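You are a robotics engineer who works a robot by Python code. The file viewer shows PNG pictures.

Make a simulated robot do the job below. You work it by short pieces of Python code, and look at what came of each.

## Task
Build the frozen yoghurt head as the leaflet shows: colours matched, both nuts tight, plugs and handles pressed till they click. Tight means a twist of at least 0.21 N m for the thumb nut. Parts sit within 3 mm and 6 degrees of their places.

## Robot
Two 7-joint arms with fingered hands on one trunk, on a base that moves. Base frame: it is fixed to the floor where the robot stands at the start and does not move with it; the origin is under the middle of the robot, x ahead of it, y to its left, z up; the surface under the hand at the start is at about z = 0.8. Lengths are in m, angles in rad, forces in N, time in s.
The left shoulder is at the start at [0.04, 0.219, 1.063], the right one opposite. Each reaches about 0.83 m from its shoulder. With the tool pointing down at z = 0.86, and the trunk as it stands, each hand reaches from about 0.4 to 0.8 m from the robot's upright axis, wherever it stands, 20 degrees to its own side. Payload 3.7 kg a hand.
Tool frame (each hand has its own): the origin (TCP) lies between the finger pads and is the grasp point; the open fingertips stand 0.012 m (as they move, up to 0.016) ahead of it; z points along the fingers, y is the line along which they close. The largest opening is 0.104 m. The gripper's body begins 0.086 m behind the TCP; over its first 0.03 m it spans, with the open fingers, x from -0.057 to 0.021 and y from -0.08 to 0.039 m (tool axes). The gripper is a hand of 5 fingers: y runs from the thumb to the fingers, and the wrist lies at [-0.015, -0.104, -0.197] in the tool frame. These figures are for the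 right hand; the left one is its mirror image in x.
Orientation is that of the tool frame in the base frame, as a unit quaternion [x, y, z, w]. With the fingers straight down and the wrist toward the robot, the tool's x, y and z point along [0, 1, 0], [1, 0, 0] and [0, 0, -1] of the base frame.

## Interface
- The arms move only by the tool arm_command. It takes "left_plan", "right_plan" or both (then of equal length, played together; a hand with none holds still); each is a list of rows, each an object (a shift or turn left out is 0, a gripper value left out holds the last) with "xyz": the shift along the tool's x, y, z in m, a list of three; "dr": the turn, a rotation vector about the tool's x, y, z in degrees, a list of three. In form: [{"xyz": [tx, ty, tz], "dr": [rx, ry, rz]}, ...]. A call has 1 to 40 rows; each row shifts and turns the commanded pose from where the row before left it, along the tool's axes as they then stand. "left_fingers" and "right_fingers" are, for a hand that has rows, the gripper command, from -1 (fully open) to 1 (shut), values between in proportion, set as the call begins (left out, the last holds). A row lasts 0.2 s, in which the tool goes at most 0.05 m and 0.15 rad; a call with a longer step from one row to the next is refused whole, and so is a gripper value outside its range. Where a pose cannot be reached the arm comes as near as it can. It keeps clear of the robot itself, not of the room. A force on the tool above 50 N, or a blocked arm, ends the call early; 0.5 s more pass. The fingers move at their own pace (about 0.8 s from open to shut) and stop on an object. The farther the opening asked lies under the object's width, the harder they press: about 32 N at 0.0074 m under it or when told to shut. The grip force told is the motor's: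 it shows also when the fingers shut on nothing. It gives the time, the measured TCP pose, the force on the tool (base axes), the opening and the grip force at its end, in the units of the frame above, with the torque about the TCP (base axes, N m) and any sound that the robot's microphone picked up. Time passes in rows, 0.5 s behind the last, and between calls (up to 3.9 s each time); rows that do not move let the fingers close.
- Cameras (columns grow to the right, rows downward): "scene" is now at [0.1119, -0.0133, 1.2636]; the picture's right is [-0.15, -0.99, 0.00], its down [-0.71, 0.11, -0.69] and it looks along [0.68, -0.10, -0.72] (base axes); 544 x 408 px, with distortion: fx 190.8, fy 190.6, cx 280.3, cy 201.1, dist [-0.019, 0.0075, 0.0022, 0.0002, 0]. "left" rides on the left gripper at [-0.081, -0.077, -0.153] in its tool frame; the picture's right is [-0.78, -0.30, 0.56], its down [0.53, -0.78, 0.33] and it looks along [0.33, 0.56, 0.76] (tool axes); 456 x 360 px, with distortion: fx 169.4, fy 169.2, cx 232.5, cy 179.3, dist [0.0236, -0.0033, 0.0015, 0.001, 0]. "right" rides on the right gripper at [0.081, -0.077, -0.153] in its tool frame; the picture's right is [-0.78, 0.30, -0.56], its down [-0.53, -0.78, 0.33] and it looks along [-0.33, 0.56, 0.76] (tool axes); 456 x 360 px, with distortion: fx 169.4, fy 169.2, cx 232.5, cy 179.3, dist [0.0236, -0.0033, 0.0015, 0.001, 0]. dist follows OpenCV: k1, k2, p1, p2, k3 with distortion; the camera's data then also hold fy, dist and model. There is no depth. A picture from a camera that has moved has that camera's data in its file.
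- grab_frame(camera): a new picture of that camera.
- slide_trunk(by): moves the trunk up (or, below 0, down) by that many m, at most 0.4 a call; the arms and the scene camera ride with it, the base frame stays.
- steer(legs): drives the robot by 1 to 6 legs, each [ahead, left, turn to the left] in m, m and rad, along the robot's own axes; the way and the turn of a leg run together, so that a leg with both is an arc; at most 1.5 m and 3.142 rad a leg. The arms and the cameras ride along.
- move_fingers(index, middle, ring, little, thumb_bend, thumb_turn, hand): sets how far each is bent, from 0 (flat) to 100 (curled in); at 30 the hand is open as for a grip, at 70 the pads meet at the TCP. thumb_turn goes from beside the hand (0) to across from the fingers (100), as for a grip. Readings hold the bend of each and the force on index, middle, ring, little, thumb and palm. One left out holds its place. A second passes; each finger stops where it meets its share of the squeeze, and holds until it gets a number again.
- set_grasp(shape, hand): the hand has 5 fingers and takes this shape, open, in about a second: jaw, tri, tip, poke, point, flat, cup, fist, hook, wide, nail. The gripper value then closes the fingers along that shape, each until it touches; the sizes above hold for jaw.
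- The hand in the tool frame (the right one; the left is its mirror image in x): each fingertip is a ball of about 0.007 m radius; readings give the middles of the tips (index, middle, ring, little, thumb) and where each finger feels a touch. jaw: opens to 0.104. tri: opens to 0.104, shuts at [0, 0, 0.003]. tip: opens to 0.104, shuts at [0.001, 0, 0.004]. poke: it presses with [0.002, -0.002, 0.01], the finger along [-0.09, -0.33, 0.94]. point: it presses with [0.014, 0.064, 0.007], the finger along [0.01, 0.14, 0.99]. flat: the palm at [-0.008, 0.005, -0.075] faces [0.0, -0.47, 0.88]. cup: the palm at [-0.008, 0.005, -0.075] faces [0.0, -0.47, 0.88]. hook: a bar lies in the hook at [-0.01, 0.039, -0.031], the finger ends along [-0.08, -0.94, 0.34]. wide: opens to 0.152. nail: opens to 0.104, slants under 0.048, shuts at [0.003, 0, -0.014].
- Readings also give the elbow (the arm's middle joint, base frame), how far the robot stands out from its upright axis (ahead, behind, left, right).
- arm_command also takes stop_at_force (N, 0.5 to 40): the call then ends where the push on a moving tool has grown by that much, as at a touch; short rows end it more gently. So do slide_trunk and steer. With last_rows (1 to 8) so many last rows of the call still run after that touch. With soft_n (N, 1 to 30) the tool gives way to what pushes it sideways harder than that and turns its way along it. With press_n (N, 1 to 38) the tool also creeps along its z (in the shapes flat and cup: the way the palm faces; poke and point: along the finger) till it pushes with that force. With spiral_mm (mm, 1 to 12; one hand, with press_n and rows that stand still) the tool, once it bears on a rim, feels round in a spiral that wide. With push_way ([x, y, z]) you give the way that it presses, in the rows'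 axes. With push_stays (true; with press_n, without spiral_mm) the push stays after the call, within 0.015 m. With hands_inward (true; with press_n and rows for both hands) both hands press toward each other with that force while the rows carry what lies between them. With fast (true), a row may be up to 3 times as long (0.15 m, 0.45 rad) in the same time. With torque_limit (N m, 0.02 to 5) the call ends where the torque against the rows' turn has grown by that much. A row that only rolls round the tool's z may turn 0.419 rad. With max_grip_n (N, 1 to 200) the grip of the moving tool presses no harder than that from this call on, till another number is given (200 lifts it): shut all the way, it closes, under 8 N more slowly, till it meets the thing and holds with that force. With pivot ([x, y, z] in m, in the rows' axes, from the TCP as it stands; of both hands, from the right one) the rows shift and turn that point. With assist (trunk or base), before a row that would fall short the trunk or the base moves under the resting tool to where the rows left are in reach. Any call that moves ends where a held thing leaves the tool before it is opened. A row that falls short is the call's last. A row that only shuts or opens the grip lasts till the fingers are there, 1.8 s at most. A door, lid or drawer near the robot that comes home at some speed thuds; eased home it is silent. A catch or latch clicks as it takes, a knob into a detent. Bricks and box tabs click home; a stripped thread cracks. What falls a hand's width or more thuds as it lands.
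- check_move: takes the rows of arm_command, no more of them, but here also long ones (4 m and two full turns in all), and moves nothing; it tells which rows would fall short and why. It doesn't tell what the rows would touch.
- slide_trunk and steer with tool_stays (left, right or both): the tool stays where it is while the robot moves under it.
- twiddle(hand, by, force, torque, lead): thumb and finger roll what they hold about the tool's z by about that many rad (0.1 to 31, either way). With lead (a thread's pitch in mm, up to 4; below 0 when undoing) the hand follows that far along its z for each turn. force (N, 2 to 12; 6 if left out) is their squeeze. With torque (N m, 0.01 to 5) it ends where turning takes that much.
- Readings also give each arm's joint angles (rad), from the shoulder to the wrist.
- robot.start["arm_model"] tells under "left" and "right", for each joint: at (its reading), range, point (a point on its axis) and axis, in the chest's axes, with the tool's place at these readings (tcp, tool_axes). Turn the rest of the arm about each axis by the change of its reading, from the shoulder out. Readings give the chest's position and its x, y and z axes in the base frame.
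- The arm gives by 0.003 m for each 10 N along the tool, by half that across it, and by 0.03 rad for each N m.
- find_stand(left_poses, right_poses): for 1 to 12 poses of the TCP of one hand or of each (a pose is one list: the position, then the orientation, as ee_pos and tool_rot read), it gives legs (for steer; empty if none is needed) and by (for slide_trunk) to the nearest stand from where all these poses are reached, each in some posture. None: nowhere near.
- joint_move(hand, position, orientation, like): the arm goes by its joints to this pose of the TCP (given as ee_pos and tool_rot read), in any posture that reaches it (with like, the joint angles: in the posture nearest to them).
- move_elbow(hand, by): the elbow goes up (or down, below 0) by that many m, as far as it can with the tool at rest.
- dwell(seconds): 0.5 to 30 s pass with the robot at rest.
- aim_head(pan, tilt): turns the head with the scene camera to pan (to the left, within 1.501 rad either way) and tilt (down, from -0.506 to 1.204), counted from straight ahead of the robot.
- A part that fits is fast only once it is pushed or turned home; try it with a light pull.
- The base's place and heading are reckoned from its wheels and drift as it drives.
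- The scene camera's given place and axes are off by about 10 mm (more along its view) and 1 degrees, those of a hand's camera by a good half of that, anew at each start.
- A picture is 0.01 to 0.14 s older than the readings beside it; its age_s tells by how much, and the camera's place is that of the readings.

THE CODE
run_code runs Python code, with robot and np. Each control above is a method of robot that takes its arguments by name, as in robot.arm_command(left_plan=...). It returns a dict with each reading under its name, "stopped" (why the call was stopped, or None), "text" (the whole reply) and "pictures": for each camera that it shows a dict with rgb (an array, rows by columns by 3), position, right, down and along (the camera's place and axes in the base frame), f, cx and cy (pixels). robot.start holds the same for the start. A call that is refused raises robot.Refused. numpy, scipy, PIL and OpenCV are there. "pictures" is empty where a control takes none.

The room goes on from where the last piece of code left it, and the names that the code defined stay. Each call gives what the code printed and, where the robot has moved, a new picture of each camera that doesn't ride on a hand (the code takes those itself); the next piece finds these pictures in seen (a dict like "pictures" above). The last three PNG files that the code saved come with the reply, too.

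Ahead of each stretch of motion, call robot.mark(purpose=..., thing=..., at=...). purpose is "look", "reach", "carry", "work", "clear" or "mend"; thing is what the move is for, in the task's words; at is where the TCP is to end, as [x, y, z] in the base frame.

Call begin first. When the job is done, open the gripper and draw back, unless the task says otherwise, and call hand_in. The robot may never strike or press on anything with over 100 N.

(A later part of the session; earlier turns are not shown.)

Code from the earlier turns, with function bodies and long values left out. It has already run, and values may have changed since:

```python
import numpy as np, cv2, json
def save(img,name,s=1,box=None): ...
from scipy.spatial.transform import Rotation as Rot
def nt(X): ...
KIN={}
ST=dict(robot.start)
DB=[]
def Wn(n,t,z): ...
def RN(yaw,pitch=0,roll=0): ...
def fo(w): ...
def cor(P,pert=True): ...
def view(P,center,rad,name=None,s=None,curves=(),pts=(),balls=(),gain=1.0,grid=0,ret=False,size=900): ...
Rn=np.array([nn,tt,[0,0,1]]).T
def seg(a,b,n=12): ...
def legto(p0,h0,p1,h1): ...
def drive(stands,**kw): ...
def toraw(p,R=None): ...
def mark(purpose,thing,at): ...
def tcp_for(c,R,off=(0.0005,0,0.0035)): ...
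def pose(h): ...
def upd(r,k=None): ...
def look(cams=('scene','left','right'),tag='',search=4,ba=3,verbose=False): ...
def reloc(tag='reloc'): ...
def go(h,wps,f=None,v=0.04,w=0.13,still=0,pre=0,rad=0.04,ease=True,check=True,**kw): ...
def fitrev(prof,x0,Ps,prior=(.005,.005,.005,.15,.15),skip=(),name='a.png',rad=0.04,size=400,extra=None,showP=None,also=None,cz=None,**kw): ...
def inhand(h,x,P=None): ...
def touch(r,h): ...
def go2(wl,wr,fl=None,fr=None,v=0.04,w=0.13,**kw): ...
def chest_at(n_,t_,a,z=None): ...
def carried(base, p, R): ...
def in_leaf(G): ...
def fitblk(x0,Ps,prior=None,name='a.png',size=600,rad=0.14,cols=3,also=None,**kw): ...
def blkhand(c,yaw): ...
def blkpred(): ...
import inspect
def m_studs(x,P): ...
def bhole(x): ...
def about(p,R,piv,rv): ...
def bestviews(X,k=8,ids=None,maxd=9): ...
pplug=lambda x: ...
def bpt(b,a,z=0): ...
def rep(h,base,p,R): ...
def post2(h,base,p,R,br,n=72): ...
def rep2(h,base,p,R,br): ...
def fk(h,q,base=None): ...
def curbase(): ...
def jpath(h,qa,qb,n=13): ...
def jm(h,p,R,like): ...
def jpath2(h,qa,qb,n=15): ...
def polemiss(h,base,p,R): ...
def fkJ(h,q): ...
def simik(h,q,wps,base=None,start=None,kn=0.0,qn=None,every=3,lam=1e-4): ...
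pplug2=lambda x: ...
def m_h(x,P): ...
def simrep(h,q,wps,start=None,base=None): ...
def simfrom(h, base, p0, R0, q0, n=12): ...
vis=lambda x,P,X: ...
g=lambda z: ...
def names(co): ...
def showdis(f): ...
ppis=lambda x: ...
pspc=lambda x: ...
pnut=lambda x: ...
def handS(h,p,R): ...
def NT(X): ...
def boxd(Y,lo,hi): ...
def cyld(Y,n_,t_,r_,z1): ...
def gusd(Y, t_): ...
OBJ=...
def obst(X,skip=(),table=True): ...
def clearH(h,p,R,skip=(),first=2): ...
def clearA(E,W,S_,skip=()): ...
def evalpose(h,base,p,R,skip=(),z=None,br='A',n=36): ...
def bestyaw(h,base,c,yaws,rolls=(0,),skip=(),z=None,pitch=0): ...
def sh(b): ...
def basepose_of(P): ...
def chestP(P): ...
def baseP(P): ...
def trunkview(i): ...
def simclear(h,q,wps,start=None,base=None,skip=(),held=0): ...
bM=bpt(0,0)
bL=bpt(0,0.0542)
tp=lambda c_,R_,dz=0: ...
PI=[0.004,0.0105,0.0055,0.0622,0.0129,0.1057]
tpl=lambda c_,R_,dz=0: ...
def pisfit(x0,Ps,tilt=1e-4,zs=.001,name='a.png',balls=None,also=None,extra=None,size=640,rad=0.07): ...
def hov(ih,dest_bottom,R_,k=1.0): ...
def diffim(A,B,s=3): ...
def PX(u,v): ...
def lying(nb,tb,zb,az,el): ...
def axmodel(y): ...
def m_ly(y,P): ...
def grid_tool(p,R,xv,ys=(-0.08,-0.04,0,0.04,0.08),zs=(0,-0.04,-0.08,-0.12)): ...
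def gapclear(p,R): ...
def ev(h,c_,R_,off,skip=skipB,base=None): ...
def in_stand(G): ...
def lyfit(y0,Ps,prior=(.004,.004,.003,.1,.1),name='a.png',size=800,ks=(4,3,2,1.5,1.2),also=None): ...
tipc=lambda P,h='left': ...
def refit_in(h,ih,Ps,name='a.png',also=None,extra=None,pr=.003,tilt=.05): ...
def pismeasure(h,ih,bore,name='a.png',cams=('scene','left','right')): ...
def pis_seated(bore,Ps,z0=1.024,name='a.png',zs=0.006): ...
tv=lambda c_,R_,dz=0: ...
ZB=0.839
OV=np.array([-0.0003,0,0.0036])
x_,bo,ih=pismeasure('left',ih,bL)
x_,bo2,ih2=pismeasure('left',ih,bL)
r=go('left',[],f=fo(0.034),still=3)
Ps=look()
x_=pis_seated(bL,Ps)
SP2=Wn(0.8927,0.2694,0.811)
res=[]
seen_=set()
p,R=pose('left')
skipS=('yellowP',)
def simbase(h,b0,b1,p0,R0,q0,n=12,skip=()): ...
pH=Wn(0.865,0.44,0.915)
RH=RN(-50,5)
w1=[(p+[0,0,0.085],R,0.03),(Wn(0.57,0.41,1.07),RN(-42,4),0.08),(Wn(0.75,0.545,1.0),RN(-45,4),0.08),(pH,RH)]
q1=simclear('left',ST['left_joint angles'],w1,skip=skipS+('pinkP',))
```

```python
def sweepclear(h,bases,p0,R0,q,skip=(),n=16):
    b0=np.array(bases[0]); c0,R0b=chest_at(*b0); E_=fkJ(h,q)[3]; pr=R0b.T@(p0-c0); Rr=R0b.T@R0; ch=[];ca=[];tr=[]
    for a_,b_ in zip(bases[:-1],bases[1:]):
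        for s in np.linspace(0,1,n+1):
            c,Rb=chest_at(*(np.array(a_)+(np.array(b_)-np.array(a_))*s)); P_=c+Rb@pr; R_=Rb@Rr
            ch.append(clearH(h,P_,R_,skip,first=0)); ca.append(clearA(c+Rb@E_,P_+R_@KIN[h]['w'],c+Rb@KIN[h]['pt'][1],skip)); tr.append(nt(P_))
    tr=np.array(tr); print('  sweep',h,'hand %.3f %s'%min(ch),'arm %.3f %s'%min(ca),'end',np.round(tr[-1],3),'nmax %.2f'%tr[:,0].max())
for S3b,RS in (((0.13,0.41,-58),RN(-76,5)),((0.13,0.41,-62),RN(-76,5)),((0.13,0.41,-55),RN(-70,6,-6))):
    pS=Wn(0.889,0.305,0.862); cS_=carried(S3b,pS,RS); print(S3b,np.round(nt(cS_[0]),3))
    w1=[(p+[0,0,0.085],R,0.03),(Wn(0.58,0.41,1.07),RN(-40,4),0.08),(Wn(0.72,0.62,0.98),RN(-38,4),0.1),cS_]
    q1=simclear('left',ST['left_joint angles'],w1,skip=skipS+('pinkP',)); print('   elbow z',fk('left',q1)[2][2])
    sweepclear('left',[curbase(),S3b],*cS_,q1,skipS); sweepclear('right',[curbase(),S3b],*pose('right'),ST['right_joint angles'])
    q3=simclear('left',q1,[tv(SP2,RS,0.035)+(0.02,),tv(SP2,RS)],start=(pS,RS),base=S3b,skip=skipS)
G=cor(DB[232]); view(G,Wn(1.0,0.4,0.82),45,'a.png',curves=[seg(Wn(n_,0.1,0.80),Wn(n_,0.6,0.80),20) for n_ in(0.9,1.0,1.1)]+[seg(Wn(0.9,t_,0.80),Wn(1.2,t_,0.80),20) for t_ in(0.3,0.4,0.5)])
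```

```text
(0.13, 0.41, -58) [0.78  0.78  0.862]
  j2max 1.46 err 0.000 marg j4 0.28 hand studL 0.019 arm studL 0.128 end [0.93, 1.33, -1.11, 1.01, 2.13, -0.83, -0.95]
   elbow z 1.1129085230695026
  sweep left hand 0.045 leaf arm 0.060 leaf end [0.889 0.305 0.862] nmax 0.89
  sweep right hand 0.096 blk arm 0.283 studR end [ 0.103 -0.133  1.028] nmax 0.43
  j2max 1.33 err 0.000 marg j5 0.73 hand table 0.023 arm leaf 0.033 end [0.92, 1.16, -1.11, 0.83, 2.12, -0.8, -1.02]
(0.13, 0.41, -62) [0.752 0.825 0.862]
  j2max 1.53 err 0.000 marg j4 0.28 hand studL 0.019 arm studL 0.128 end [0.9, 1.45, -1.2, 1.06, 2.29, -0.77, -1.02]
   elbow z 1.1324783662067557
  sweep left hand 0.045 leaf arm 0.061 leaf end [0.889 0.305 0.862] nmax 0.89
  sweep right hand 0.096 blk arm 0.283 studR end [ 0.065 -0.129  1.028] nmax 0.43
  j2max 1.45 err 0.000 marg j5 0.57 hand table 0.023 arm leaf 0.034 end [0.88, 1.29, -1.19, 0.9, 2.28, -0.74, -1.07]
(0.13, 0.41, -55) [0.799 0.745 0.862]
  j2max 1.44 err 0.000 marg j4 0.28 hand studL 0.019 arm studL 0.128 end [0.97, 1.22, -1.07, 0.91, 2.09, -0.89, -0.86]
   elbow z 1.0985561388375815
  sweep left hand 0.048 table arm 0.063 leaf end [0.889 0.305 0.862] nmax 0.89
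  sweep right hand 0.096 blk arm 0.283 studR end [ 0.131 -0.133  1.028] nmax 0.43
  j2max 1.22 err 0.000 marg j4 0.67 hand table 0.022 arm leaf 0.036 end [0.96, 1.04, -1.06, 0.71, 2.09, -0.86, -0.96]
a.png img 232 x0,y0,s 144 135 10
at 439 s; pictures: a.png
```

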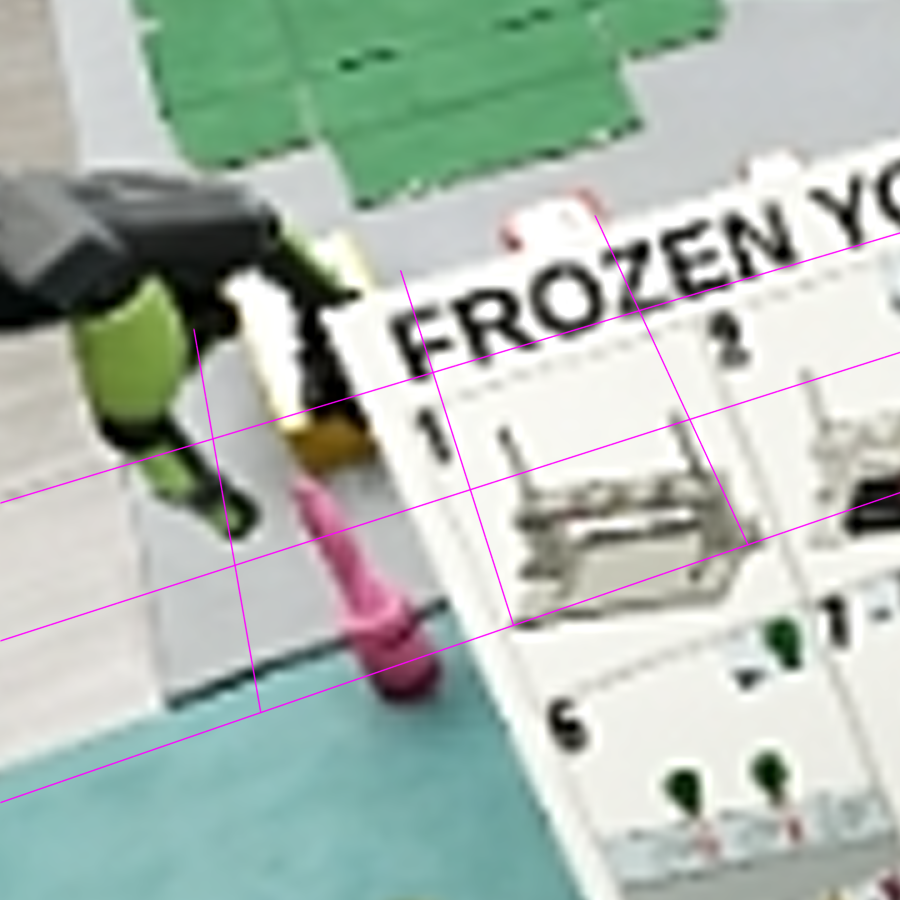

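```python
S3b=(0.13,0.41,-56); RS=RN(-74,5); pS=Wn(0.888,0.308,0.862); cS_=carried(S3b,pS,RS); p,R=pose('left')
w1=[(p+[0,0,0.085],R,0.03),(Wn(0.60,0.39,1.07),RN(-40,4),0.08),(Wn(0.77,0.57,0.97),RN(-38,4),0.1),cS_]
q1=simclear('left',ST['left_joint angles'],w1,skip=skipS+('pinkP',)); sweepclear('left',[curbase(),S3b],*cS_,q1,skipS)
mark('reach','spacer',tv(SP2,RS)[0])
r=go('left',w1,f=fo(0.034)); q1=r['left_joint angles']; sweepclear('left',[curbase(),S3b],*pose('left'),q1,skipS)
assert q1[1]<1.5
q3=simclear('left',q1,[tv(SP2,RS,0.035)+(0.02,),tv(SP2,RS)],start=(pS,RS),base=S3b,skip=skipS)
```

```text
j2max 1.31 err 0.000 marg j6 0.31 hand studL 0.019 arm studL 0.128 end [0.9, 1.28, -1.03, 1.02, 2.02, -0.84, -0.87]
  sweep left hand 0.042 leaf arm 0.060 leaf end [0.888 0.308 0.862] nmax 0.89
t=443.0 stopped: None | 
  left nt [0.7913 0.7598 0.8625] F [-0.1, 0.0, -0.7] M [0.04, 0.02, 0.0] w 0.0355 gf 0.0 ff [0.0, 0.0, 0.1, 0.0, 0.0, 0.1]
   err mm [2.  2.8 1.1] deg [0.  0.  0.2] q [ 0.85  1.29 -0.96  1.03  2.   -0.84 -0.87]
  sweep left hand 0.043 leaf arm 0.062 leaf end [0.89  0.309 0.863] nmax 0.89
  j2max 1.27 err 0.000 marg j4 0.79 hand table 0.023 arm leaf 0.032 end [0.88, 1.09, -0.96, 0.82, 1.95, -0.82, -0.94]
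at 443 s; pictures: scene
```

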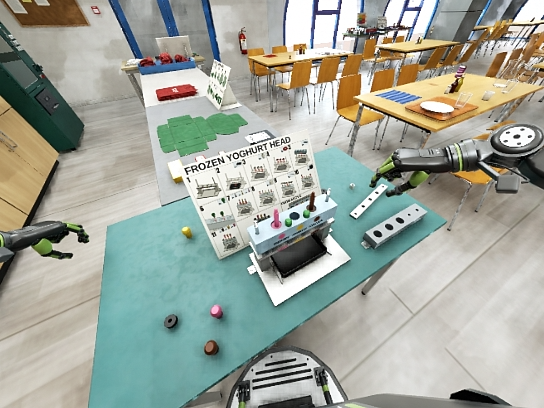

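```python
r=drive([S3b]); Ps=reloc()
SPC=[0.009,0.0165,0.0039]
def spcfit(x0,Ps,tilt=1e-4,zs=.0005,name='a.png',also=None,extra=None,size=640,rad=0.04,pr=.005,ks=(5,4,3,2,1.5,1.2)):
    return fitrev(pspc,np.r_[x0[:5],SPC],Ps,prior=[pr,pr,zs,tilt,tilt]+[1e-5]*3,name=name,rad=rad,size=size,also=also,extra=extra,ks=ks)
x_=spcfit(np.r_[0.8927,0.2694,0.8182,0,0],[Ps[1]],also=tipc); save(Ps[1]['rgb'],'b.png',3)
print(nt(pose('left')[0]),clearA(Wn(*nt(toraw(Wn(0,0,0))*0+fk('left',ST['left_joint angles'])[2])),fk('left',ST['left_joint angles'])[3],fk('left',ST['left_joint angles'])[2]))
```

```text
legs [[ 0.005  0.018 -0.623]]
t=445.4 stopped: None | 
  left nt [0.8894 0.3062 0.8627] F [0.5, -0.5, 0.6] M [0.01, 0.02, -0.01] w 0.0355 gf 0.2 ff [0.0, 0.0, 0.0, 0.0, 0.1, 0.0]
  right nt [ 0.1214 -0.1312  1.0281] F [0.5, 0.6, -0.5] M [0.02, -0.01, 0.01] w 0.0324 gf 0.0 ff [0.0, 0.0, 0.1, 0.0, 0.0, 0.0]
base nt [0.1356 0.4117 0.    ] -56.185182321673985
BA pts 240 obs 18492 median px 0.11 >1.5px 6
  scene [-3.3 -2.1 13.6] [ 0.23 -1.2   0.44] sd [0.3 0.3 0.3] [0.02 0.02 0.02]
  left [-1.  -2.7 16.4] [-0.59  0.55 -0.13] sd [0.2 0.2 0.2] [0.02 0.02 0.02]
  right [ -0.8  -4.2 -13.4] [0.09 0.09 0.69] sd [0.2 0.2 0.2] [0.02 0.02 0.02]
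  stop 7 [ 0.0108 -0.0047 -0.0647] sd [0.0002 0.0004 0.0005]
  stop 8 [ 0.0082 -0.0056 -0.0657] sd [0.0005 0.0008 0.0011]
imgs [249, 250, 251] [123, 3, 73] [9, 3, 10] drift [-0.0025 -0.001  -0.0009] base nt [0.1339 0.4099 0.    ] -56.237523354217394
fit [ 0.8913  0.268   0.8182  0.     -0.      0.009   0.0165  0.0039] sd [0.3 0.3 0.5 0.1 0.1 0.  0.  0. ] res [(250, 0.17, 70)]
[0.8881 0.3037 0.8627] (np.float64(0.06322458117338817), 'leaf')
at 445 s; pictures: scene, a.png, b.png
```

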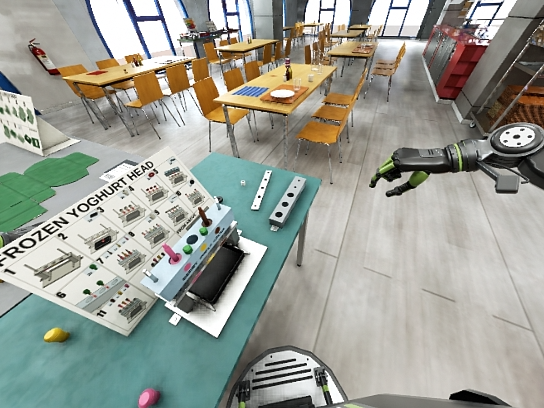

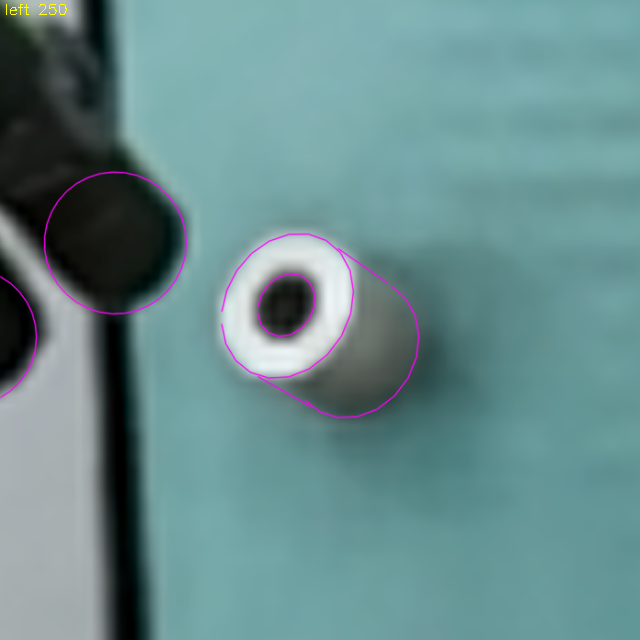

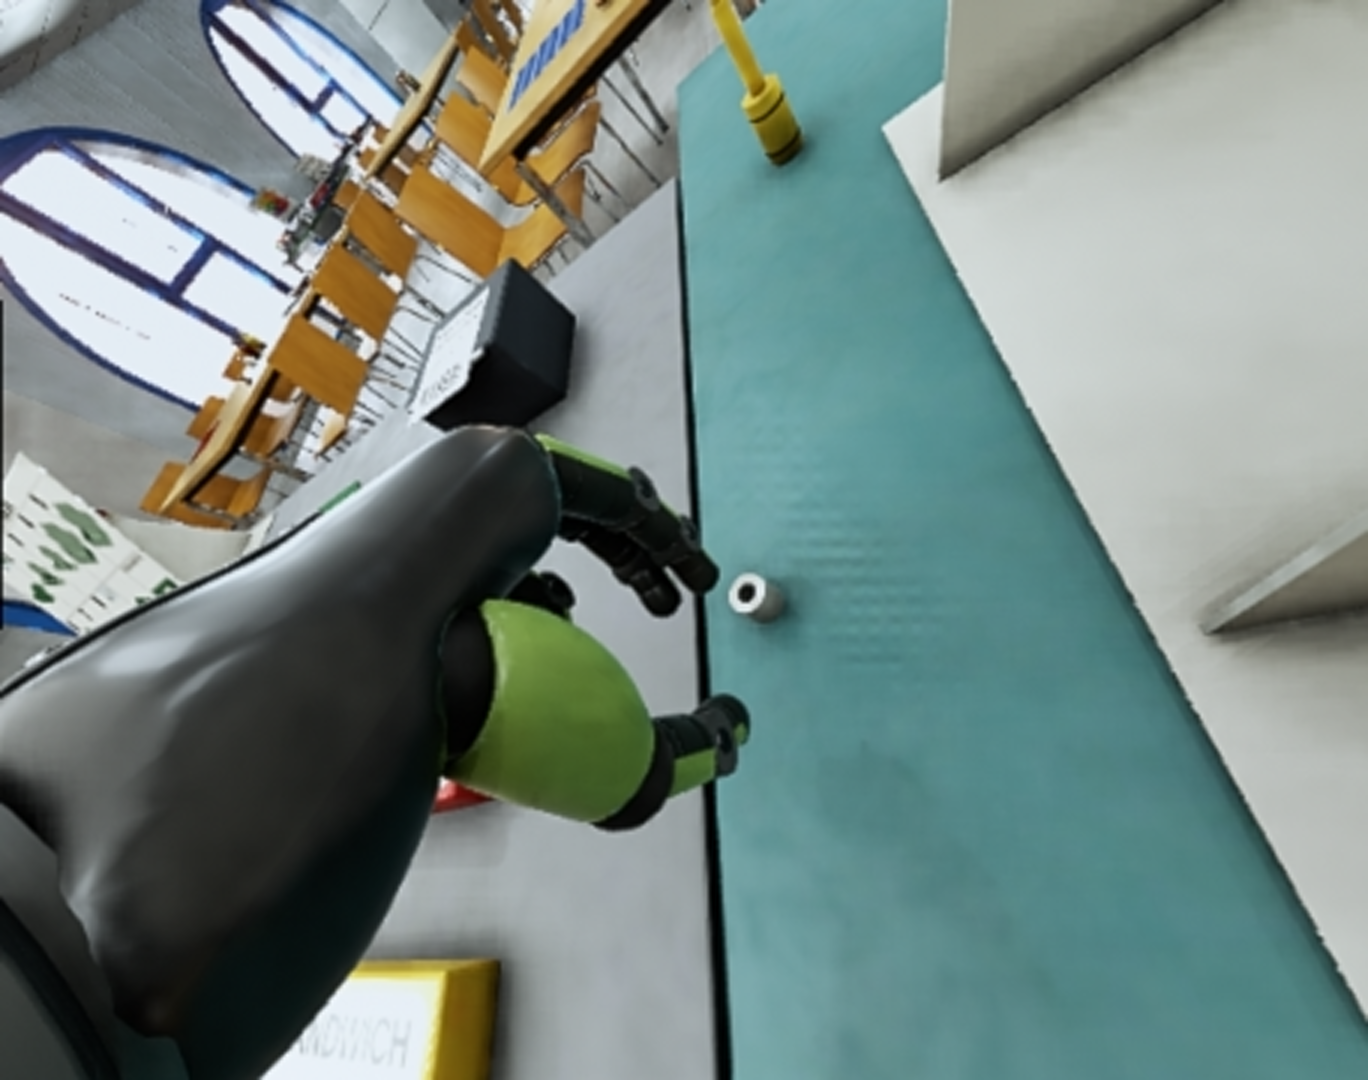

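```python
OS=np.array([-0.0002,-0.001,0.0036]); ts=lambda c_,R_,dz=0:(tcp_for(c_+[0,0,dz],R_,OS),R_)
cs2=Wn(x_[0],x_[1],0.8112)
r=go('left',[ts(cs2,RS,0.035)+(0.02,),ts(cs2,RS,0.018)],v=0.02)
Ps=look(('scene','left')); x_=spcfit(x_,[Ps[1]],name=None); cs2=Wn(x_[0],x_[1],0.8112)
r=go('left',[ts(cs2,RS,0.012)+(0.002,),ts(cs2,RS)],v=0.005,stop_at_force=2.5,ease=False); print(touch(r,'left'))
Ps=look(('scene','left')); x_=spcfit(x_,[Ps[1]],also=tipc); p,R=pose('left'); print('spacer in tool',R.T@(Wn(x_[0],x_[1],0.8112)-p),r['left_fingertips'])
```

```text
t=447.4 stopped: None | 
  left nt [0.8917 0.2673 0.8335] F [0.3, -0.8, 0.1] M [0.0, -0.01, 0.03] w 0.0355 gf 0.0 ff [0.0, 0.1, 0.0, 0.0, 0.0, 0.1]
   err mm [ 0.1 -0.3  1.3] deg [-0.2  0.1  0.1] q [ 0.88  1.14 -0.96  0.91  1.93 -0.82 -0.87]
imgs [('scene', 252, 128), ('left', 253, 3)] [('l', [0.8922, 0.2671, 0.8336])]
fit [ 0.8918  0.2688  0.8183 -0.      0.      0.009   0.0165  0.0039] sd [0.3 0.2 0.5 0.1 0.1 0.  0.  0. ] res [(253, 0.18, 56)]
t=448.6 stopped: None | 
  left nt [0.8918 0.2685 0.815 ] F [0.7, 0.1, 1.0] M [0.01, 0.01, 0.0] w 0.0355 gf 0.1 ff [0.0, 0.0, 0.0, 0.1, 0.8, 0.0]
   err mm [-0.6  0.7  0.2] deg [-0.1  0.2  0.2] q [ 0.84  1.12 -0.94  0.87  1.95 -0.81 -0.92]
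['left_touch: [-, -, -, -, [-0.004, -0.0275, 0.0118]]']
imgs [('scene', 254, 127), ('left', 255, 2)] [('l', [0.8917, 0.2679, 0.8146])]
fit [ 0.8912  0.2681  0.8182 -0.      0.      0.009   0.0165  0.0039] sd [0.4 0.2 0.5 0.1 0.1 0.  0.  0. ] res [(255, 0.24, 71)]
spacer in tool [-0.0004 -0.0007  0.0034] [[-0.0089, 0.0246, 0.0048], [0.0102, 0.0246, 0.0046], [0.0251, -0.0068, -0.0569], [0.0361, -0.0081, -0.0616], [0.0006, -0.0253, 0.0025]]
at 449 s; pictures: scene, a.png
```

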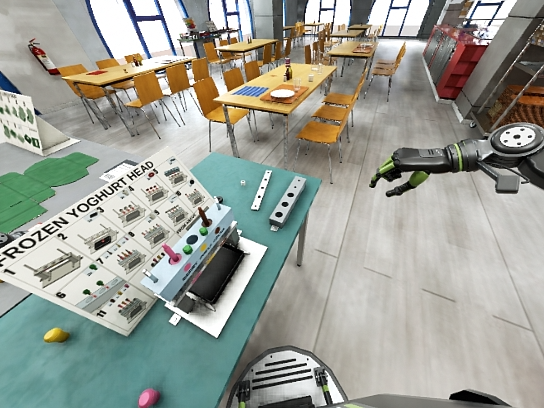

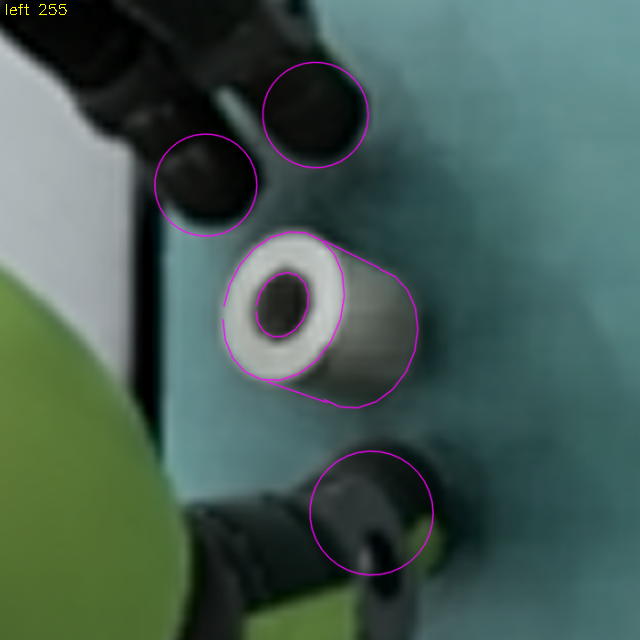

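```python
p,R=pose('left')
r=go('left',[(p+[0,0,0.0005],R)],f=1,still=7,max_grip_n=8,ease=False); print(r['left_fingertips'],touch(r,'left'))
assert r['left_grip_width']>0.007
mark('carry','spacer',bpt(0,0.1084,0.012))
r=go('left',[(p+[0,0,0.025],R,0.015),(pS,RS)],v=0.02); print(r['left_fingertips'],touch(r,'left'))
Ps=look(('scene','left')); p,R=pose('left'); x_=spcfit(np.r_[nt(p+R@np.array([0,-0.001,-0.0035])),0,0],[Ps[1]],tilt=0.08,zs=0.001,pr=0.002,also=tipc); ihS=inhand('left',x_); print(ihS)
```

```text
t=451.3 stopped: None | 
  left nt [0.8914 0.2678 0.8151] F [-0.3, -1.1, -0.6] M [-0.02, -0.01, 0.04] w 0.0118 gf 5.8 ff [1.8, 3.8, 0.0, 0.1, 4.6, 0.1]
   err mm [-0.7 -0.3 -0.1] deg [-0.   0.2  0.2] q [ 0.84  1.12 -0.94  0.88  1.95 -0.8  -0.92]
[[-0.0084, 0.0087, 0.0042], [0.0089, 0.0117, 0.004], [0.025, -0.006, -0.0637], [0.0363, -0.0072, -0.0692], [-0.0004, -0.0146, 0.0032]] ['left_touch: [[-0.0036, 0.0063, 0.0043], [0.0061, 0.0083, 0.0025], -, -, [0.0013, -0.0087, 0.0033]]']
t=452.8 stopped: None | 
  left nt [0.8882 0.3076 0.8622] F [1.1, -0.7, 0.1] M [0.0, 0.04, -0.02] w 0.0118 gf 5.6 ff [1.8, 3.8, 0.0, 0.0, 4.6, 0.0]
   err mm [ 0.4 -0.8  0.4] deg [ 0.4  0.2 -0.3] q [ 0.81  1.29 -0.91  1.03  1.98 -0.86 -0.86]
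[[-0.0084, 0.0087, 0.0042], [0.0089, 0.0117, 0.004], [0.0258, -0.0048, -0.0652], [0.0375, -0.005, -0.0703], [-0.0004, -0.0146, 0.0032]] ['left_touch: [[-0.004, 0.0067, 0.004], [0.0057, 0.008, 0.0028], -, -, [0.0006, -0.009, 0.0031]]']
imgs [('scene', 256, 129), ('left', 257, 5)] [('l', [0.8883, 0.3078, 0.8627])]
fit [ 0.8899  0.3091  0.8667 -0.0236  0.0387  0.009   0.0165  0.0039] sd [ 0.7  0.4  0.9 44.7 32.9  0.   0.   0. ] res [(257, 0.26, 35)]
(array([ 0.0019, -0.0005, -0.0041]), array([ 0.0428,  0.0691, -0.9967]))
at 453 s; pictures: scene, a.png
```

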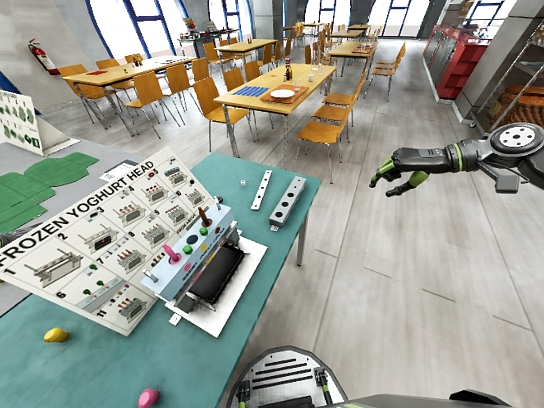

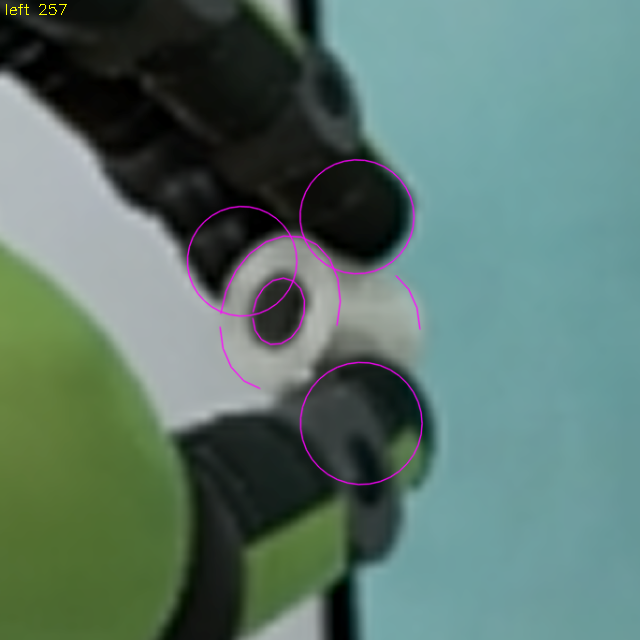

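```python
def arcbases(b0,b1,n=10):
    b0=np.array(b0,float); b1=np.array(b1,float); dth=np.radians(b1[2]-b0[2]); D=complex(*(b1[:2]-b0[:2])); out=[]
    for s in np.linspace(0,1,n+1):
        w_=s if abs(dth)<1e-6 else (np.exp(1j*dth*s)-1)/(np.exp(1j*dth)-1); z_=complex(*b0[:2])+D*w_; out.append((z_.real,z_.imag,b0[2]+(b1[2]-b0[2])*s))
    return out
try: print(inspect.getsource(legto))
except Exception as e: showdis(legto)
OVR=np.array([0.0,-0.001,0.0036]); tr_=lambda c_,R_,dz=0:(tcp_for(c_+[0,0,dz],R_,OVR),R_)
cY=Wn(0.838,-0.077,ZB)
for S1b in[(0.12,0.08,15),(0.12,0.06,18),(0.11,0.04,20)]:
    ab=arcbases(curbase(),S1b); print(S1b,'base n range',min(a[0] for a in ab),max(a[0] for a in ab))
    sweepclear('left',ab,*pose('left'),ST['left_joint angles'],('yellowP',),n=2); sweepclear('right',ab,*pose('right'),ST['right_joint angles'],n=2)
    c0,R0b=chest_at(*curbase()); c1_,R1b=chest_at(*S1b); pr,Rr_=pose('right'); st=(c1_+R1b@R0b.T@(pr-c0),R1b@R0b.T@Rr_)
    for yaw,pitch in((50,4),(60,5)):
        RY=RN(yaw,pitch)
        q_=simclear('right',ST['right_joint angles'],[(Wn(0.74,-0.17,0.98),RN(60,8),0.06),tr_(cY,RY,0.10)+(0.02,),tr_(cY,RY)],start=st,base=S1b,skip=('yellowP',))
        RM=RN(35,pitch)
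        q_=simclear('right',q_,[(Wn(0.81,-0.14,0.93),RY,0.04),(Wn(0.66,-0.15,1.0),RY,0.08),(Wn(0.57,-0.02,1.10),RN(45,pitch),0.06),tr_(bM,RM,0.135)+(0.03,),tr_(bM,RM,0.018)],start=tr_(cY,RY),base=S1b,skip=('yellowP','pinkP','brownP'))
```

```text
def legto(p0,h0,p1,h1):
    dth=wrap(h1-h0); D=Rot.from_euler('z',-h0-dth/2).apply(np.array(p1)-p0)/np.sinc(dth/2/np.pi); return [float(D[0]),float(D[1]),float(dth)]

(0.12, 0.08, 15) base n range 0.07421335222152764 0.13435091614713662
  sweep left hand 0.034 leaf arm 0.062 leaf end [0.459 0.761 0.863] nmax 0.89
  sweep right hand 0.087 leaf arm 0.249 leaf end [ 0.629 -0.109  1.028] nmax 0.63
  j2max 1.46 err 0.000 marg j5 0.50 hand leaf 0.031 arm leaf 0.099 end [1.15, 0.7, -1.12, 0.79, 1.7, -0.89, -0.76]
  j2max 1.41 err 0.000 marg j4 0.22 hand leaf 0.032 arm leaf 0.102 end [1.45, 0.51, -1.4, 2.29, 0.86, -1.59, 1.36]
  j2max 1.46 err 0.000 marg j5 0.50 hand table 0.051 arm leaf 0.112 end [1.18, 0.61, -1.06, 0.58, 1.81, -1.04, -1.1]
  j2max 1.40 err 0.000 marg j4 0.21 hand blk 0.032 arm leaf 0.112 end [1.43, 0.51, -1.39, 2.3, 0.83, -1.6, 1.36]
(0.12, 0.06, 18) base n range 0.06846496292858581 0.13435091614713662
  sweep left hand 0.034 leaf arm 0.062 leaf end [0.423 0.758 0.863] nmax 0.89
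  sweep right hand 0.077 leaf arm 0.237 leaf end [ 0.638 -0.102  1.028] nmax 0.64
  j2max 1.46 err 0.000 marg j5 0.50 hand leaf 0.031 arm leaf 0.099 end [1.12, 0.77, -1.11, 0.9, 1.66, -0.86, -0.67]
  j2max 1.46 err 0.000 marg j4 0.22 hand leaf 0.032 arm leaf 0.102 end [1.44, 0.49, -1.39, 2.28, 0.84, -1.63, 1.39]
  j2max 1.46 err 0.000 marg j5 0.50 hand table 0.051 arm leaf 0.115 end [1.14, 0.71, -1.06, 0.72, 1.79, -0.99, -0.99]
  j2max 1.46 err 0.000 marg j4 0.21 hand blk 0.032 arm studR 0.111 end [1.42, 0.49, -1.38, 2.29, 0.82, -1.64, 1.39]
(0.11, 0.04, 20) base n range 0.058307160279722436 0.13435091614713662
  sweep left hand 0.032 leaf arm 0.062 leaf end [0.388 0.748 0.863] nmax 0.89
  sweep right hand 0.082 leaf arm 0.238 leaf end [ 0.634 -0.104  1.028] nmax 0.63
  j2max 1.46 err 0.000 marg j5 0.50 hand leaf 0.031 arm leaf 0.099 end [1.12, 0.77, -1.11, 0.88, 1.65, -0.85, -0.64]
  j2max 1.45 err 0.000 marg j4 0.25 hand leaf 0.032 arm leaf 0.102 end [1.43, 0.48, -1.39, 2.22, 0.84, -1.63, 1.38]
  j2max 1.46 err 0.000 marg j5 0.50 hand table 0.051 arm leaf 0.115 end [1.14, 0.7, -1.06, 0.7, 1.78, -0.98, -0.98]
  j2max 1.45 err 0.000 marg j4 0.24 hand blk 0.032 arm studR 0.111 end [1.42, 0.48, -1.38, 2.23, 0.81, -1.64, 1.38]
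at 453 s; pictures: none, as the robot has not moved
```

```python
S1b=(0.12,0.055,16); b0=curbase(); bm=(b0[0],b0[1],b0[2]+16)
ab=[b0]+arcbases(bm,S1b); sweepclear('left',ab,*pose('left'),ST['left_joint angles'],('yellowP',),n=6); sweepclear('right',ab,*pose('right'),ST['right_joint angles'],n=2)
r=drive([bm,S1b]); print(r['left_fingertips'],touch(r,'left')); Ps=reloc()
p,R=pose('left'); x_=spcfit(np.r_[nt(p+R@ihS[0]),0,0],[Ps[1]],tilt=0.08,zs=0.001,pr=0.002,also=tipc); print(inhand('left',x_))
save(Ps[2]['rgb'],'b.png',2)
```

```text
sweep left hand 0.043 leaf arm 0.062 leaf end [0.447 0.742 0.863] nmax 0.90
  sweep right hand 0.096 leaf arm 0.260 leaf end [ 0.632 -0.125  1.028] nmax 0.63
legs [[ 0.    -0.     0.279]
 [ 0.063 -0.364  0.981]]
t=457.0 stopped: None | 
  left nt [0.4439 0.7434 0.8623] F [0.1, 0.9, 0.0] M [0.01, 0.0, 0.04] w 0.0097 gf 5.4 ff [0.7, 3.7, 0.0, 0.0, 4.4, 0.1]
  right nt [ 0.6289 -0.1225  1.0286] F [0.3, -0.5, -0.3] M [-0.01, 0.03, 0.01] w 0.0324 gf 0.1 ff [0.0, 0.0, 0.0, 0.1, 0.0, 0.0]
base nt [0.1184 0.0508 0.    ] 15.95873815355787
[[-0.0089, 0.0094, 0.0039], [0.0102, 0.0108, 0.003], [0.0258, -0.0048, -0.0652], [0.0375, -0.005, -0.0703], [-0.0004, -0.0146, 0.0032]] ['left_touch: [[-0.0044, 0.0053, 0.0041], [0.0062, 0.0085, 0.0026], -, -, [0.0006, -0.0089, 0.0031]]']
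BA pts 240 obs 19099 median px 0.11 >1.5px 3
  scene [-3.3 -2.2 13.6] [ 0.22 -1.2   0.44] sd [0.3 0.3 0.3] [0.02 0.02 0.02]
  left [-1.  -2.7 16.4] [-0.59  0.55 -0.12] sd [0.2 0.2 0.2] [0.02 0.02 0.02]
  right [ -0.8  -4.2 -13.5] [0.09 0.09 0.69] sd [0.2 0.2 0.2] [0.02 0.02 0.02]
  stop 8 [ 0.0085 -0.0058 -0.0659] sd [0.0004 0.0005 0.0008]
  stop 9 [ 0.0109  0.0023 -0.076 ] sd [0.0005 0.0007 0.0011]
imgs [258, 259, 260] [111, 0, 100] [19, 0, 8] drift [ 0.0023  0.0082 -0.0104] base nt [0.1186 0.0581 0.    ] 15.3624135617568
fit [ 0.4485  0.7494  0.866   0.0097 -0.0337  0.009   0.0165  0.0039] sd [ 0.6  0.5  0.9 33.3 46.4  0.   0.   0. ] res [(259, 0.28, 36)]
(array([ 0.0015, -0.0018, -0.0042]), array([-0.0079,  0.0463, -0.9989]))
at 457 s; pictures: scene, a.png, b.png
```

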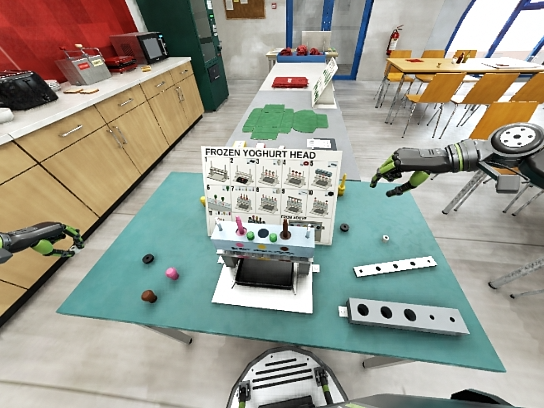

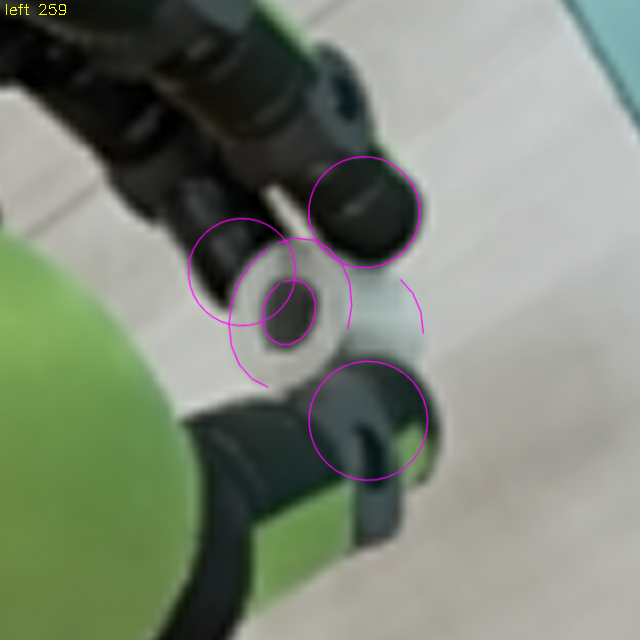

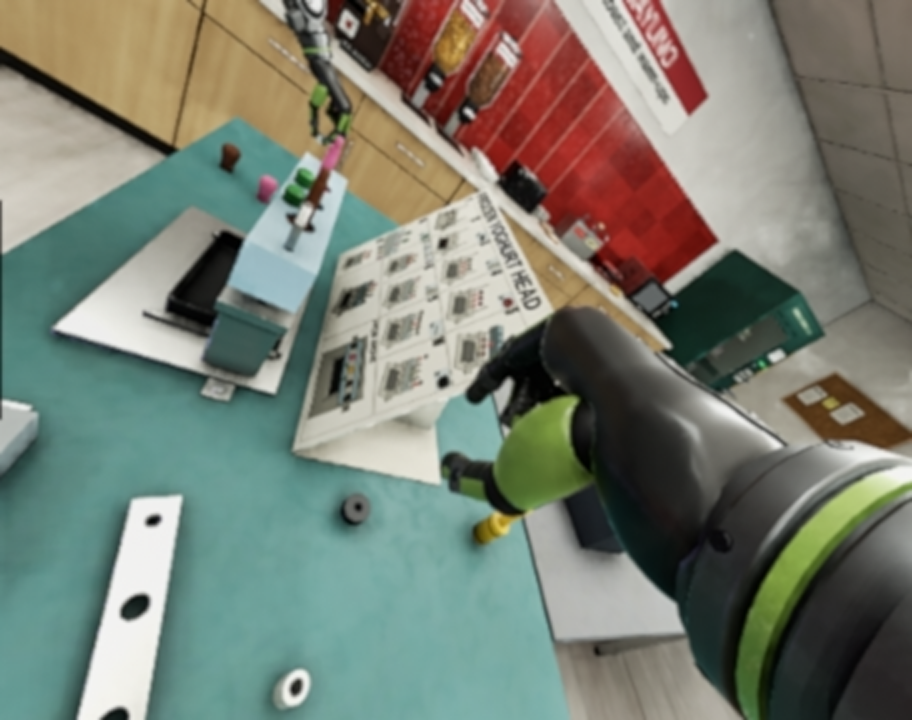

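```python
RY=RN(54,4); obsL=(Wn(0.45,0.40,1.01),RN(-45,14))
wl=[(Wn(0.46,0.60,0.97),RN(-25,8),0.08),obsL]; wr=[(Wn(0.75,-0.17,0.98),RN(60,8),0.06),(tr_(cY,RY,0.10)[0]+Rn@np.array([0,-0.015,0]),RY,0.02),tr_(cY,RY,0.088)]
simclear('left',ST['left_joint angles'],wl); simclear('right',ST['right_joint angles'],wr,skip=('yellowP',))
mark('reach','yellow piston',tr_(cY,RY)[0])
r=go2(wl,wr); print(r['left_fingertips'],touch(r,'left'))
r=upd(robot.set_grasp(shape='tri',hand='right')); print(r['right_fingertips'])
Ps=look(); tipr=lambda P:tipc(P,'right'); x_=pisfit(np.r_[0.838,-0.077,0.908,0,0],[Ps[0],Ps[2]],also=tipr,extra=in_leaf)
```

```text
j2max 1.48 err 0.000 marg j4 0.46 hand table 0.076 arm table 0.203 end [0.93, 1.4, -0.83, 2.06, 1.96, -0.92, -0.56]
  j2max 1.45 err 0.000 marg j5 0.51 hand leaf 0.046 arm leaf 0.113 end [1.3, 0.72, -1.13, 0.87, 1.68, -1.05, -0.68]
t=459.6 stopped: None | 
  left nt [0.4495 0.3996 1.0106] F [-0.1, -1.0, 0.5] M [0.0, -0.03, 0.01] w 0.0113 gf 5.5 ff [0.7, 3.9, 0.1, 0.0, 4.5, 0.1]
  right nt [ 0.8384 -0.0772  0.9304] F [0.2, -0.4, 0.6] M [-0.05, 0.0, 0.02] w 0.0324 gf 0.1 ff [0.0, 0.1, 0.0, 0.1, 0.0, 0.0]
  q [ 0.87  1.4  -0.76  2.08  1.95 -0.92 -0.54] [ 1.3   0.73 -1.13  0.88  1.69 -1.05 -0.69]
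[[-0.0089, 0.0094, 0.0039], [0.0087, 0.0113, 0.0027], [0.0253, -0.004, -0.0661], [0.0375, -0.005, -0.0703], [-0.0004, -0.0146, 0.0032]] ['left_touch: [[-0.0041, 0.0053, 0.0029], [0.0067, 0.0083, 0.0039], -, -, [0.0006, -0.0094, 0.0026]]']
[[0.008, 0.0579, 0.0024], [-0.009, 0.0537, 0.0047], [-0.0255, -0.0063, -0.0551], [-0.036, -0.0076, -0.0618], [-0.0003, -0.0588, 0.0023]]
imgs [('scene', 261, 124), ('left', 262, 90), ('right', 263, 8)] [('l', [0.449, 0.4001, 1.0113]), ('r', [0.8379, -0.077, 0.9296])]
fit [ 0.8356 -0.0768  0.9082  0.     -0.      0.004   0.0105  0.0055  0.0622  0.0129  0.1057] sd [0.4 0.1 0.6 0.1 0.1 0.  0.  0.  0.  0.  0. ] res [(261, 0.13, 129), (263, 0.23, 194)]
at 460 s; pictures: scene, a.png
```

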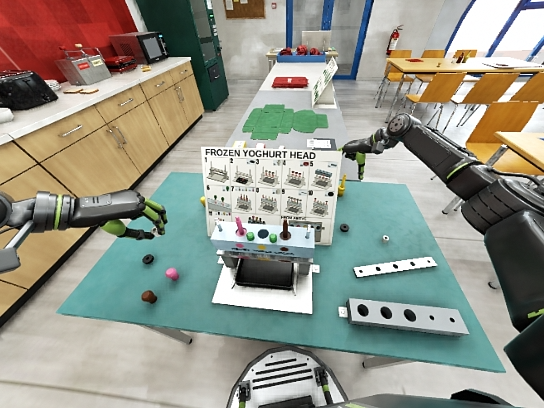

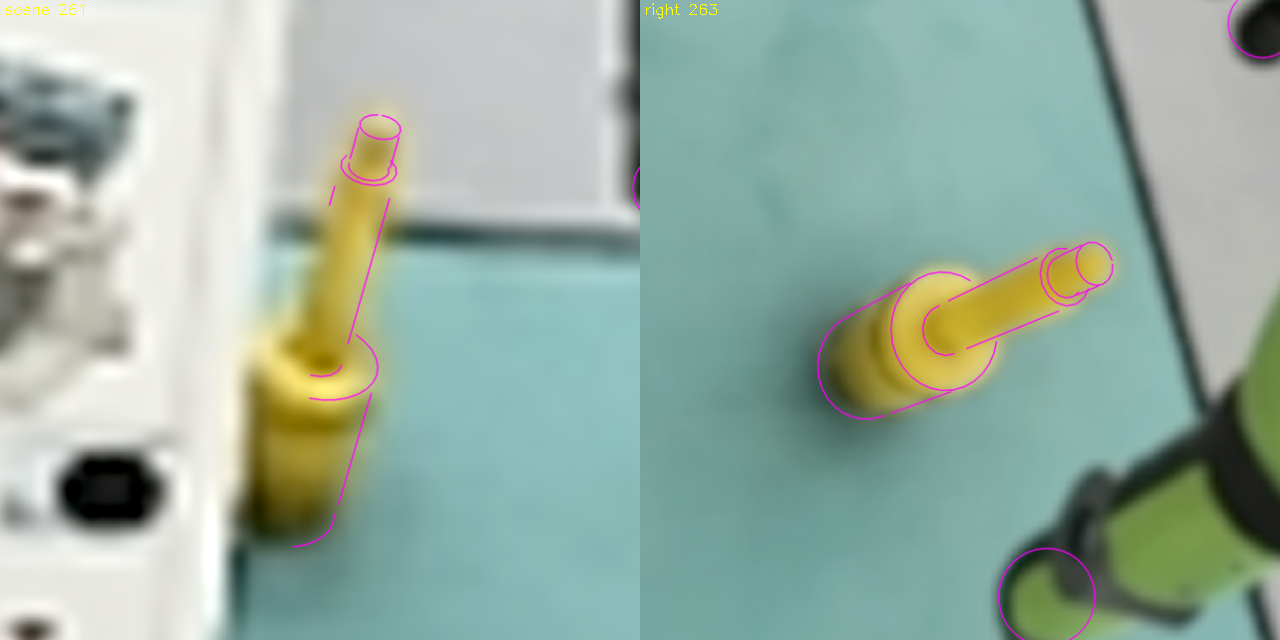

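```python
cY=Wn(x_[0],x_[1],ZB)
r=go('right',[tr_(cY,RY,0.07)+(0.005,),tr_(cY,RY,0.018)],v=0.018,f=fo(0.044))
Ps=look(('scene','right')); x_=pisfit(x_,Ps,name=None,extra=in_leaf); cY=Wn(x_[0],x_[1],ZB)
r=go('right',[tr_(cY,RY)],v=0.005,stop_at_force=2,ease=False); print(touch(r,'right'),r['right_fingertips'])
Ps=look(('scene','right')); x_=pisfit(x_,Ps,also=tipr,extra=in_leaf); p,R=pose('right'); print('piston axis in tool',R.T@(Wn(x_[0],x_[1],ZB)-p),'top',R.T@(Wn(*x_[:3])-p))
```

```text
t=462.8 stopped: None | 
  right nt [ 0.836  -0.0771  0.8617] F [1.0, 1.0, -0.6] M [-0.01, -0.02, -0.03] w 0.0443 gf 0.0 ff [0.1, 0.0, 0.1, 0.0, 0.0, 0.0]
   err mm [-0.  -1.7  2.1] deg [ 0.  -0.1 -0.2] q [ 1.18  0.69 -1.1   0.82  1.69 -0.95 -0.78]
imgs [('scene', 264, 125), ('right', 265, 8)] [('r', [0.8366, -0.077, 0.8619])]
fit [ 0.8377 -0.0776  0.9084  0.     -0.      0.004   0.0105  0.0055  0.0622  0.0129  0.1057] sd [0.4 0.1 0.5 0.1 0.1 0.  0.  0.  0.  0.  0. ] res [(264, 0.2, 130), (265, 0.2, 177)]
t=464.1 stopped: None | 
  right nt [ 0.8382 -0.0766  0.8436] F [-1.1, -0.1, 0.5] M [0.03, -0.03, 0.01] w 0.0443 gf 0.1 ff [0.1, 0.0, 0.0, 0.0, 0.0, 0.1]
   err mm [0.2 0.6 1.9] deg [ 0.  -0.1 -0.2] q [ 1.15  0.66 -1.09  0.76  1.7  -0.93 -0.83]
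[] [[0.0077, 0.0291, 0.0044], [-0.0091, 0.0293, 0.0041], [-0.0249, -0.0076, -0.0545], [-0.0354, -0.0077, -0.0605], [-0.0001, -0.0295, 0.0037]]
imgs [('scene', 266, 123), ('right', 267, 10)] [('r', [0.8389, -0.0759, 0.8436])]
fit [ 0.8366 -0.0765  0.9099 -0.     -0.      0.004   0.0105  0.0055  0.0622  0.0129  0.1057] sd [0.5 0.1 0.5 0.1 0.1 0.  0.  0.  0.  0.  0. ] res [(266, 0.29, 99), (267, 0.21, 156)]
piston axis in tool [ 0.0015 -0.0022  0.0045] top [ 0.0015  0.0028 -0.0662]
at 464 s; pictures: scene, a.png
```

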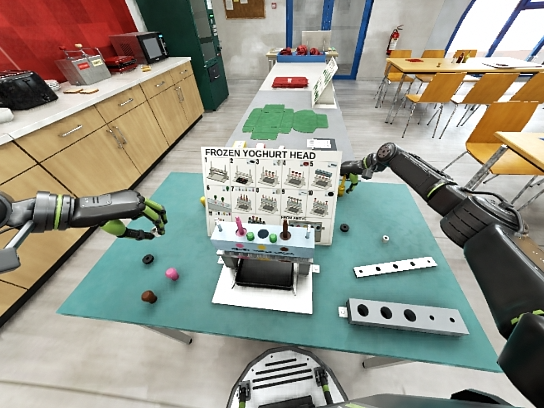

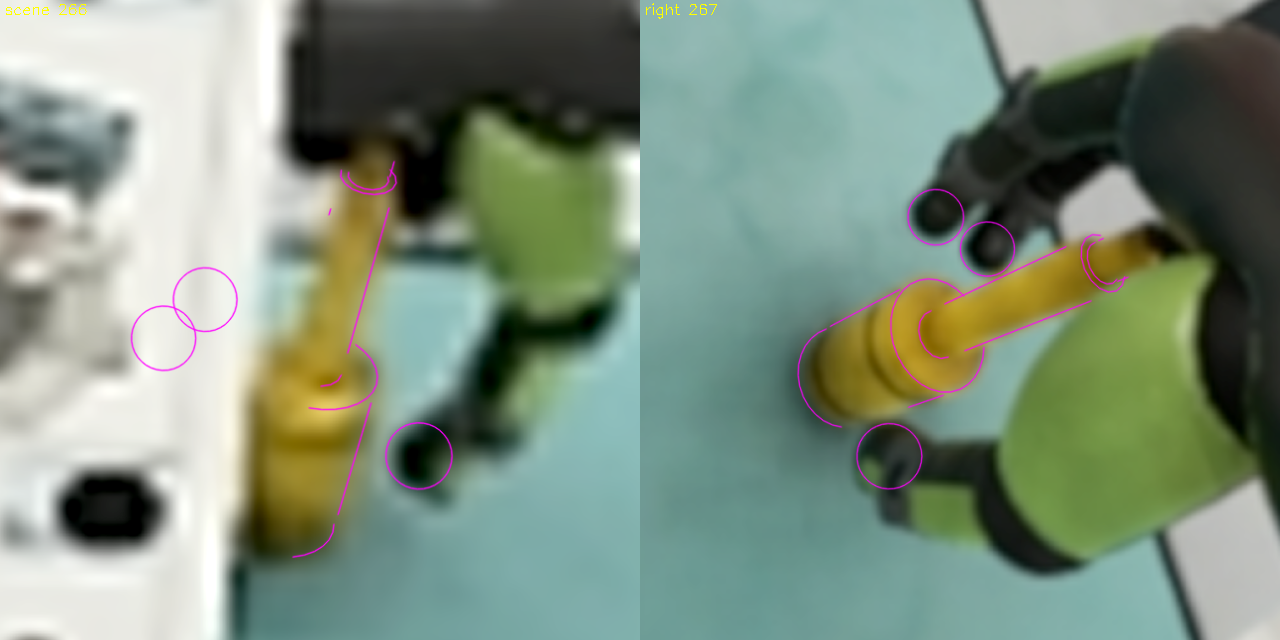

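```python
import inspect
r=go('right',[],f=1,still=7,max_grip_n=10); print(touch(r,'right'))
print(r['right_fingertips'])
```

```text
t=466.9 stopped: None | 
  right nt [ 0.8386 -0.0761  0.844 ] F [0.4, -0.3, 0.2] M [0.0, -0.02, 0.04] w 0.0202 gf 10.3 ff [3.9, 4.7, 0.1, 0.0, 8.2, 0.1]
['right_touch: [[0.0072, 0.0105, 0.0024], [-0.006, 0.0117, 0.0034], -, -, [0.0002, -0.0128, 0.0029]]']
[[0.01, 0.0164, 0.0036], [-0.0096, 0.0166, 0.0038], [-0.0252, -0.0048, -0.0653], [-0.0362, -0.0067, -0.0694], [0.0, -0.0193, 0.0026]]
at 467 s; pictures: scene
```

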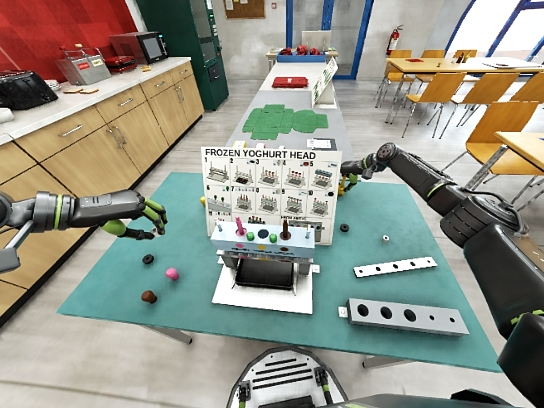

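```python
mark('carry','yellow piston',bM+[0,0,0.03])
p,R=pose('right')
r=go('right',[(p+[0,0,0.035],R)],v=0.012); print(touch(r,'right'))
Ps=look(('scene','right'))
p,R=pose('right')
x0=np.r_[nt(p+R@np.array([0.001,-0.002,-0.066])),0,0]
x=fitrev(ppis,np.r_[x0,PI],Ps[1:],prior=[.002,.002,.002,.05,.05]+[1e-5]*6,name='a.png',rad=0.07,size=640)
ih=inhand('right',x); print(x[:5],ih)
```

```text
t=468.2 stopped: None | 
  right nt [ 0.8382 -0.0752  0.8783] F [0.3, -0.2, -0.6] M [-0.01, 0.01, -0.02] w 0.0202 gf 10.4 ff [4.0, 4.5, 0.0, 0.0, 8.2, 0.0]
   err mm [-0.9  1.8 -1.3] deg [-0.  0. -0.] q [ 1.2   0.7  -1.09  0.84  1.67 -0.98 -0.75]
['right_touch: [[0.0066, 0.0107, 0.0027], [-0.0067, 0.011, 0.0032], -, -, [-0.0002, -0.0125, 0.0027]]']
imgs [('scene', 268, 123), ('right', 269, 7)] [('r', [0.8379, -0.075, 0.8785])]
fit [ 0.8339 -0.0807  0.9447  0.0144 -0.0112  0.004   0.0105  0.0055  0.0622  0.0129  0.1057] sd [ 1.4  0.4  1.3  7.8 16.   0.   0.   0.   0.   0.   0. ] res [(269, 0.32, 67)]
[ 0.8339 -0.0807  0.9447  0.0144 -0.0112] (array([-0.0001, -0.0022, -0.0665]), array([ 0.0011,  0.0527, -0.9986]))
at 468 s; pictures: scene, a.png
```

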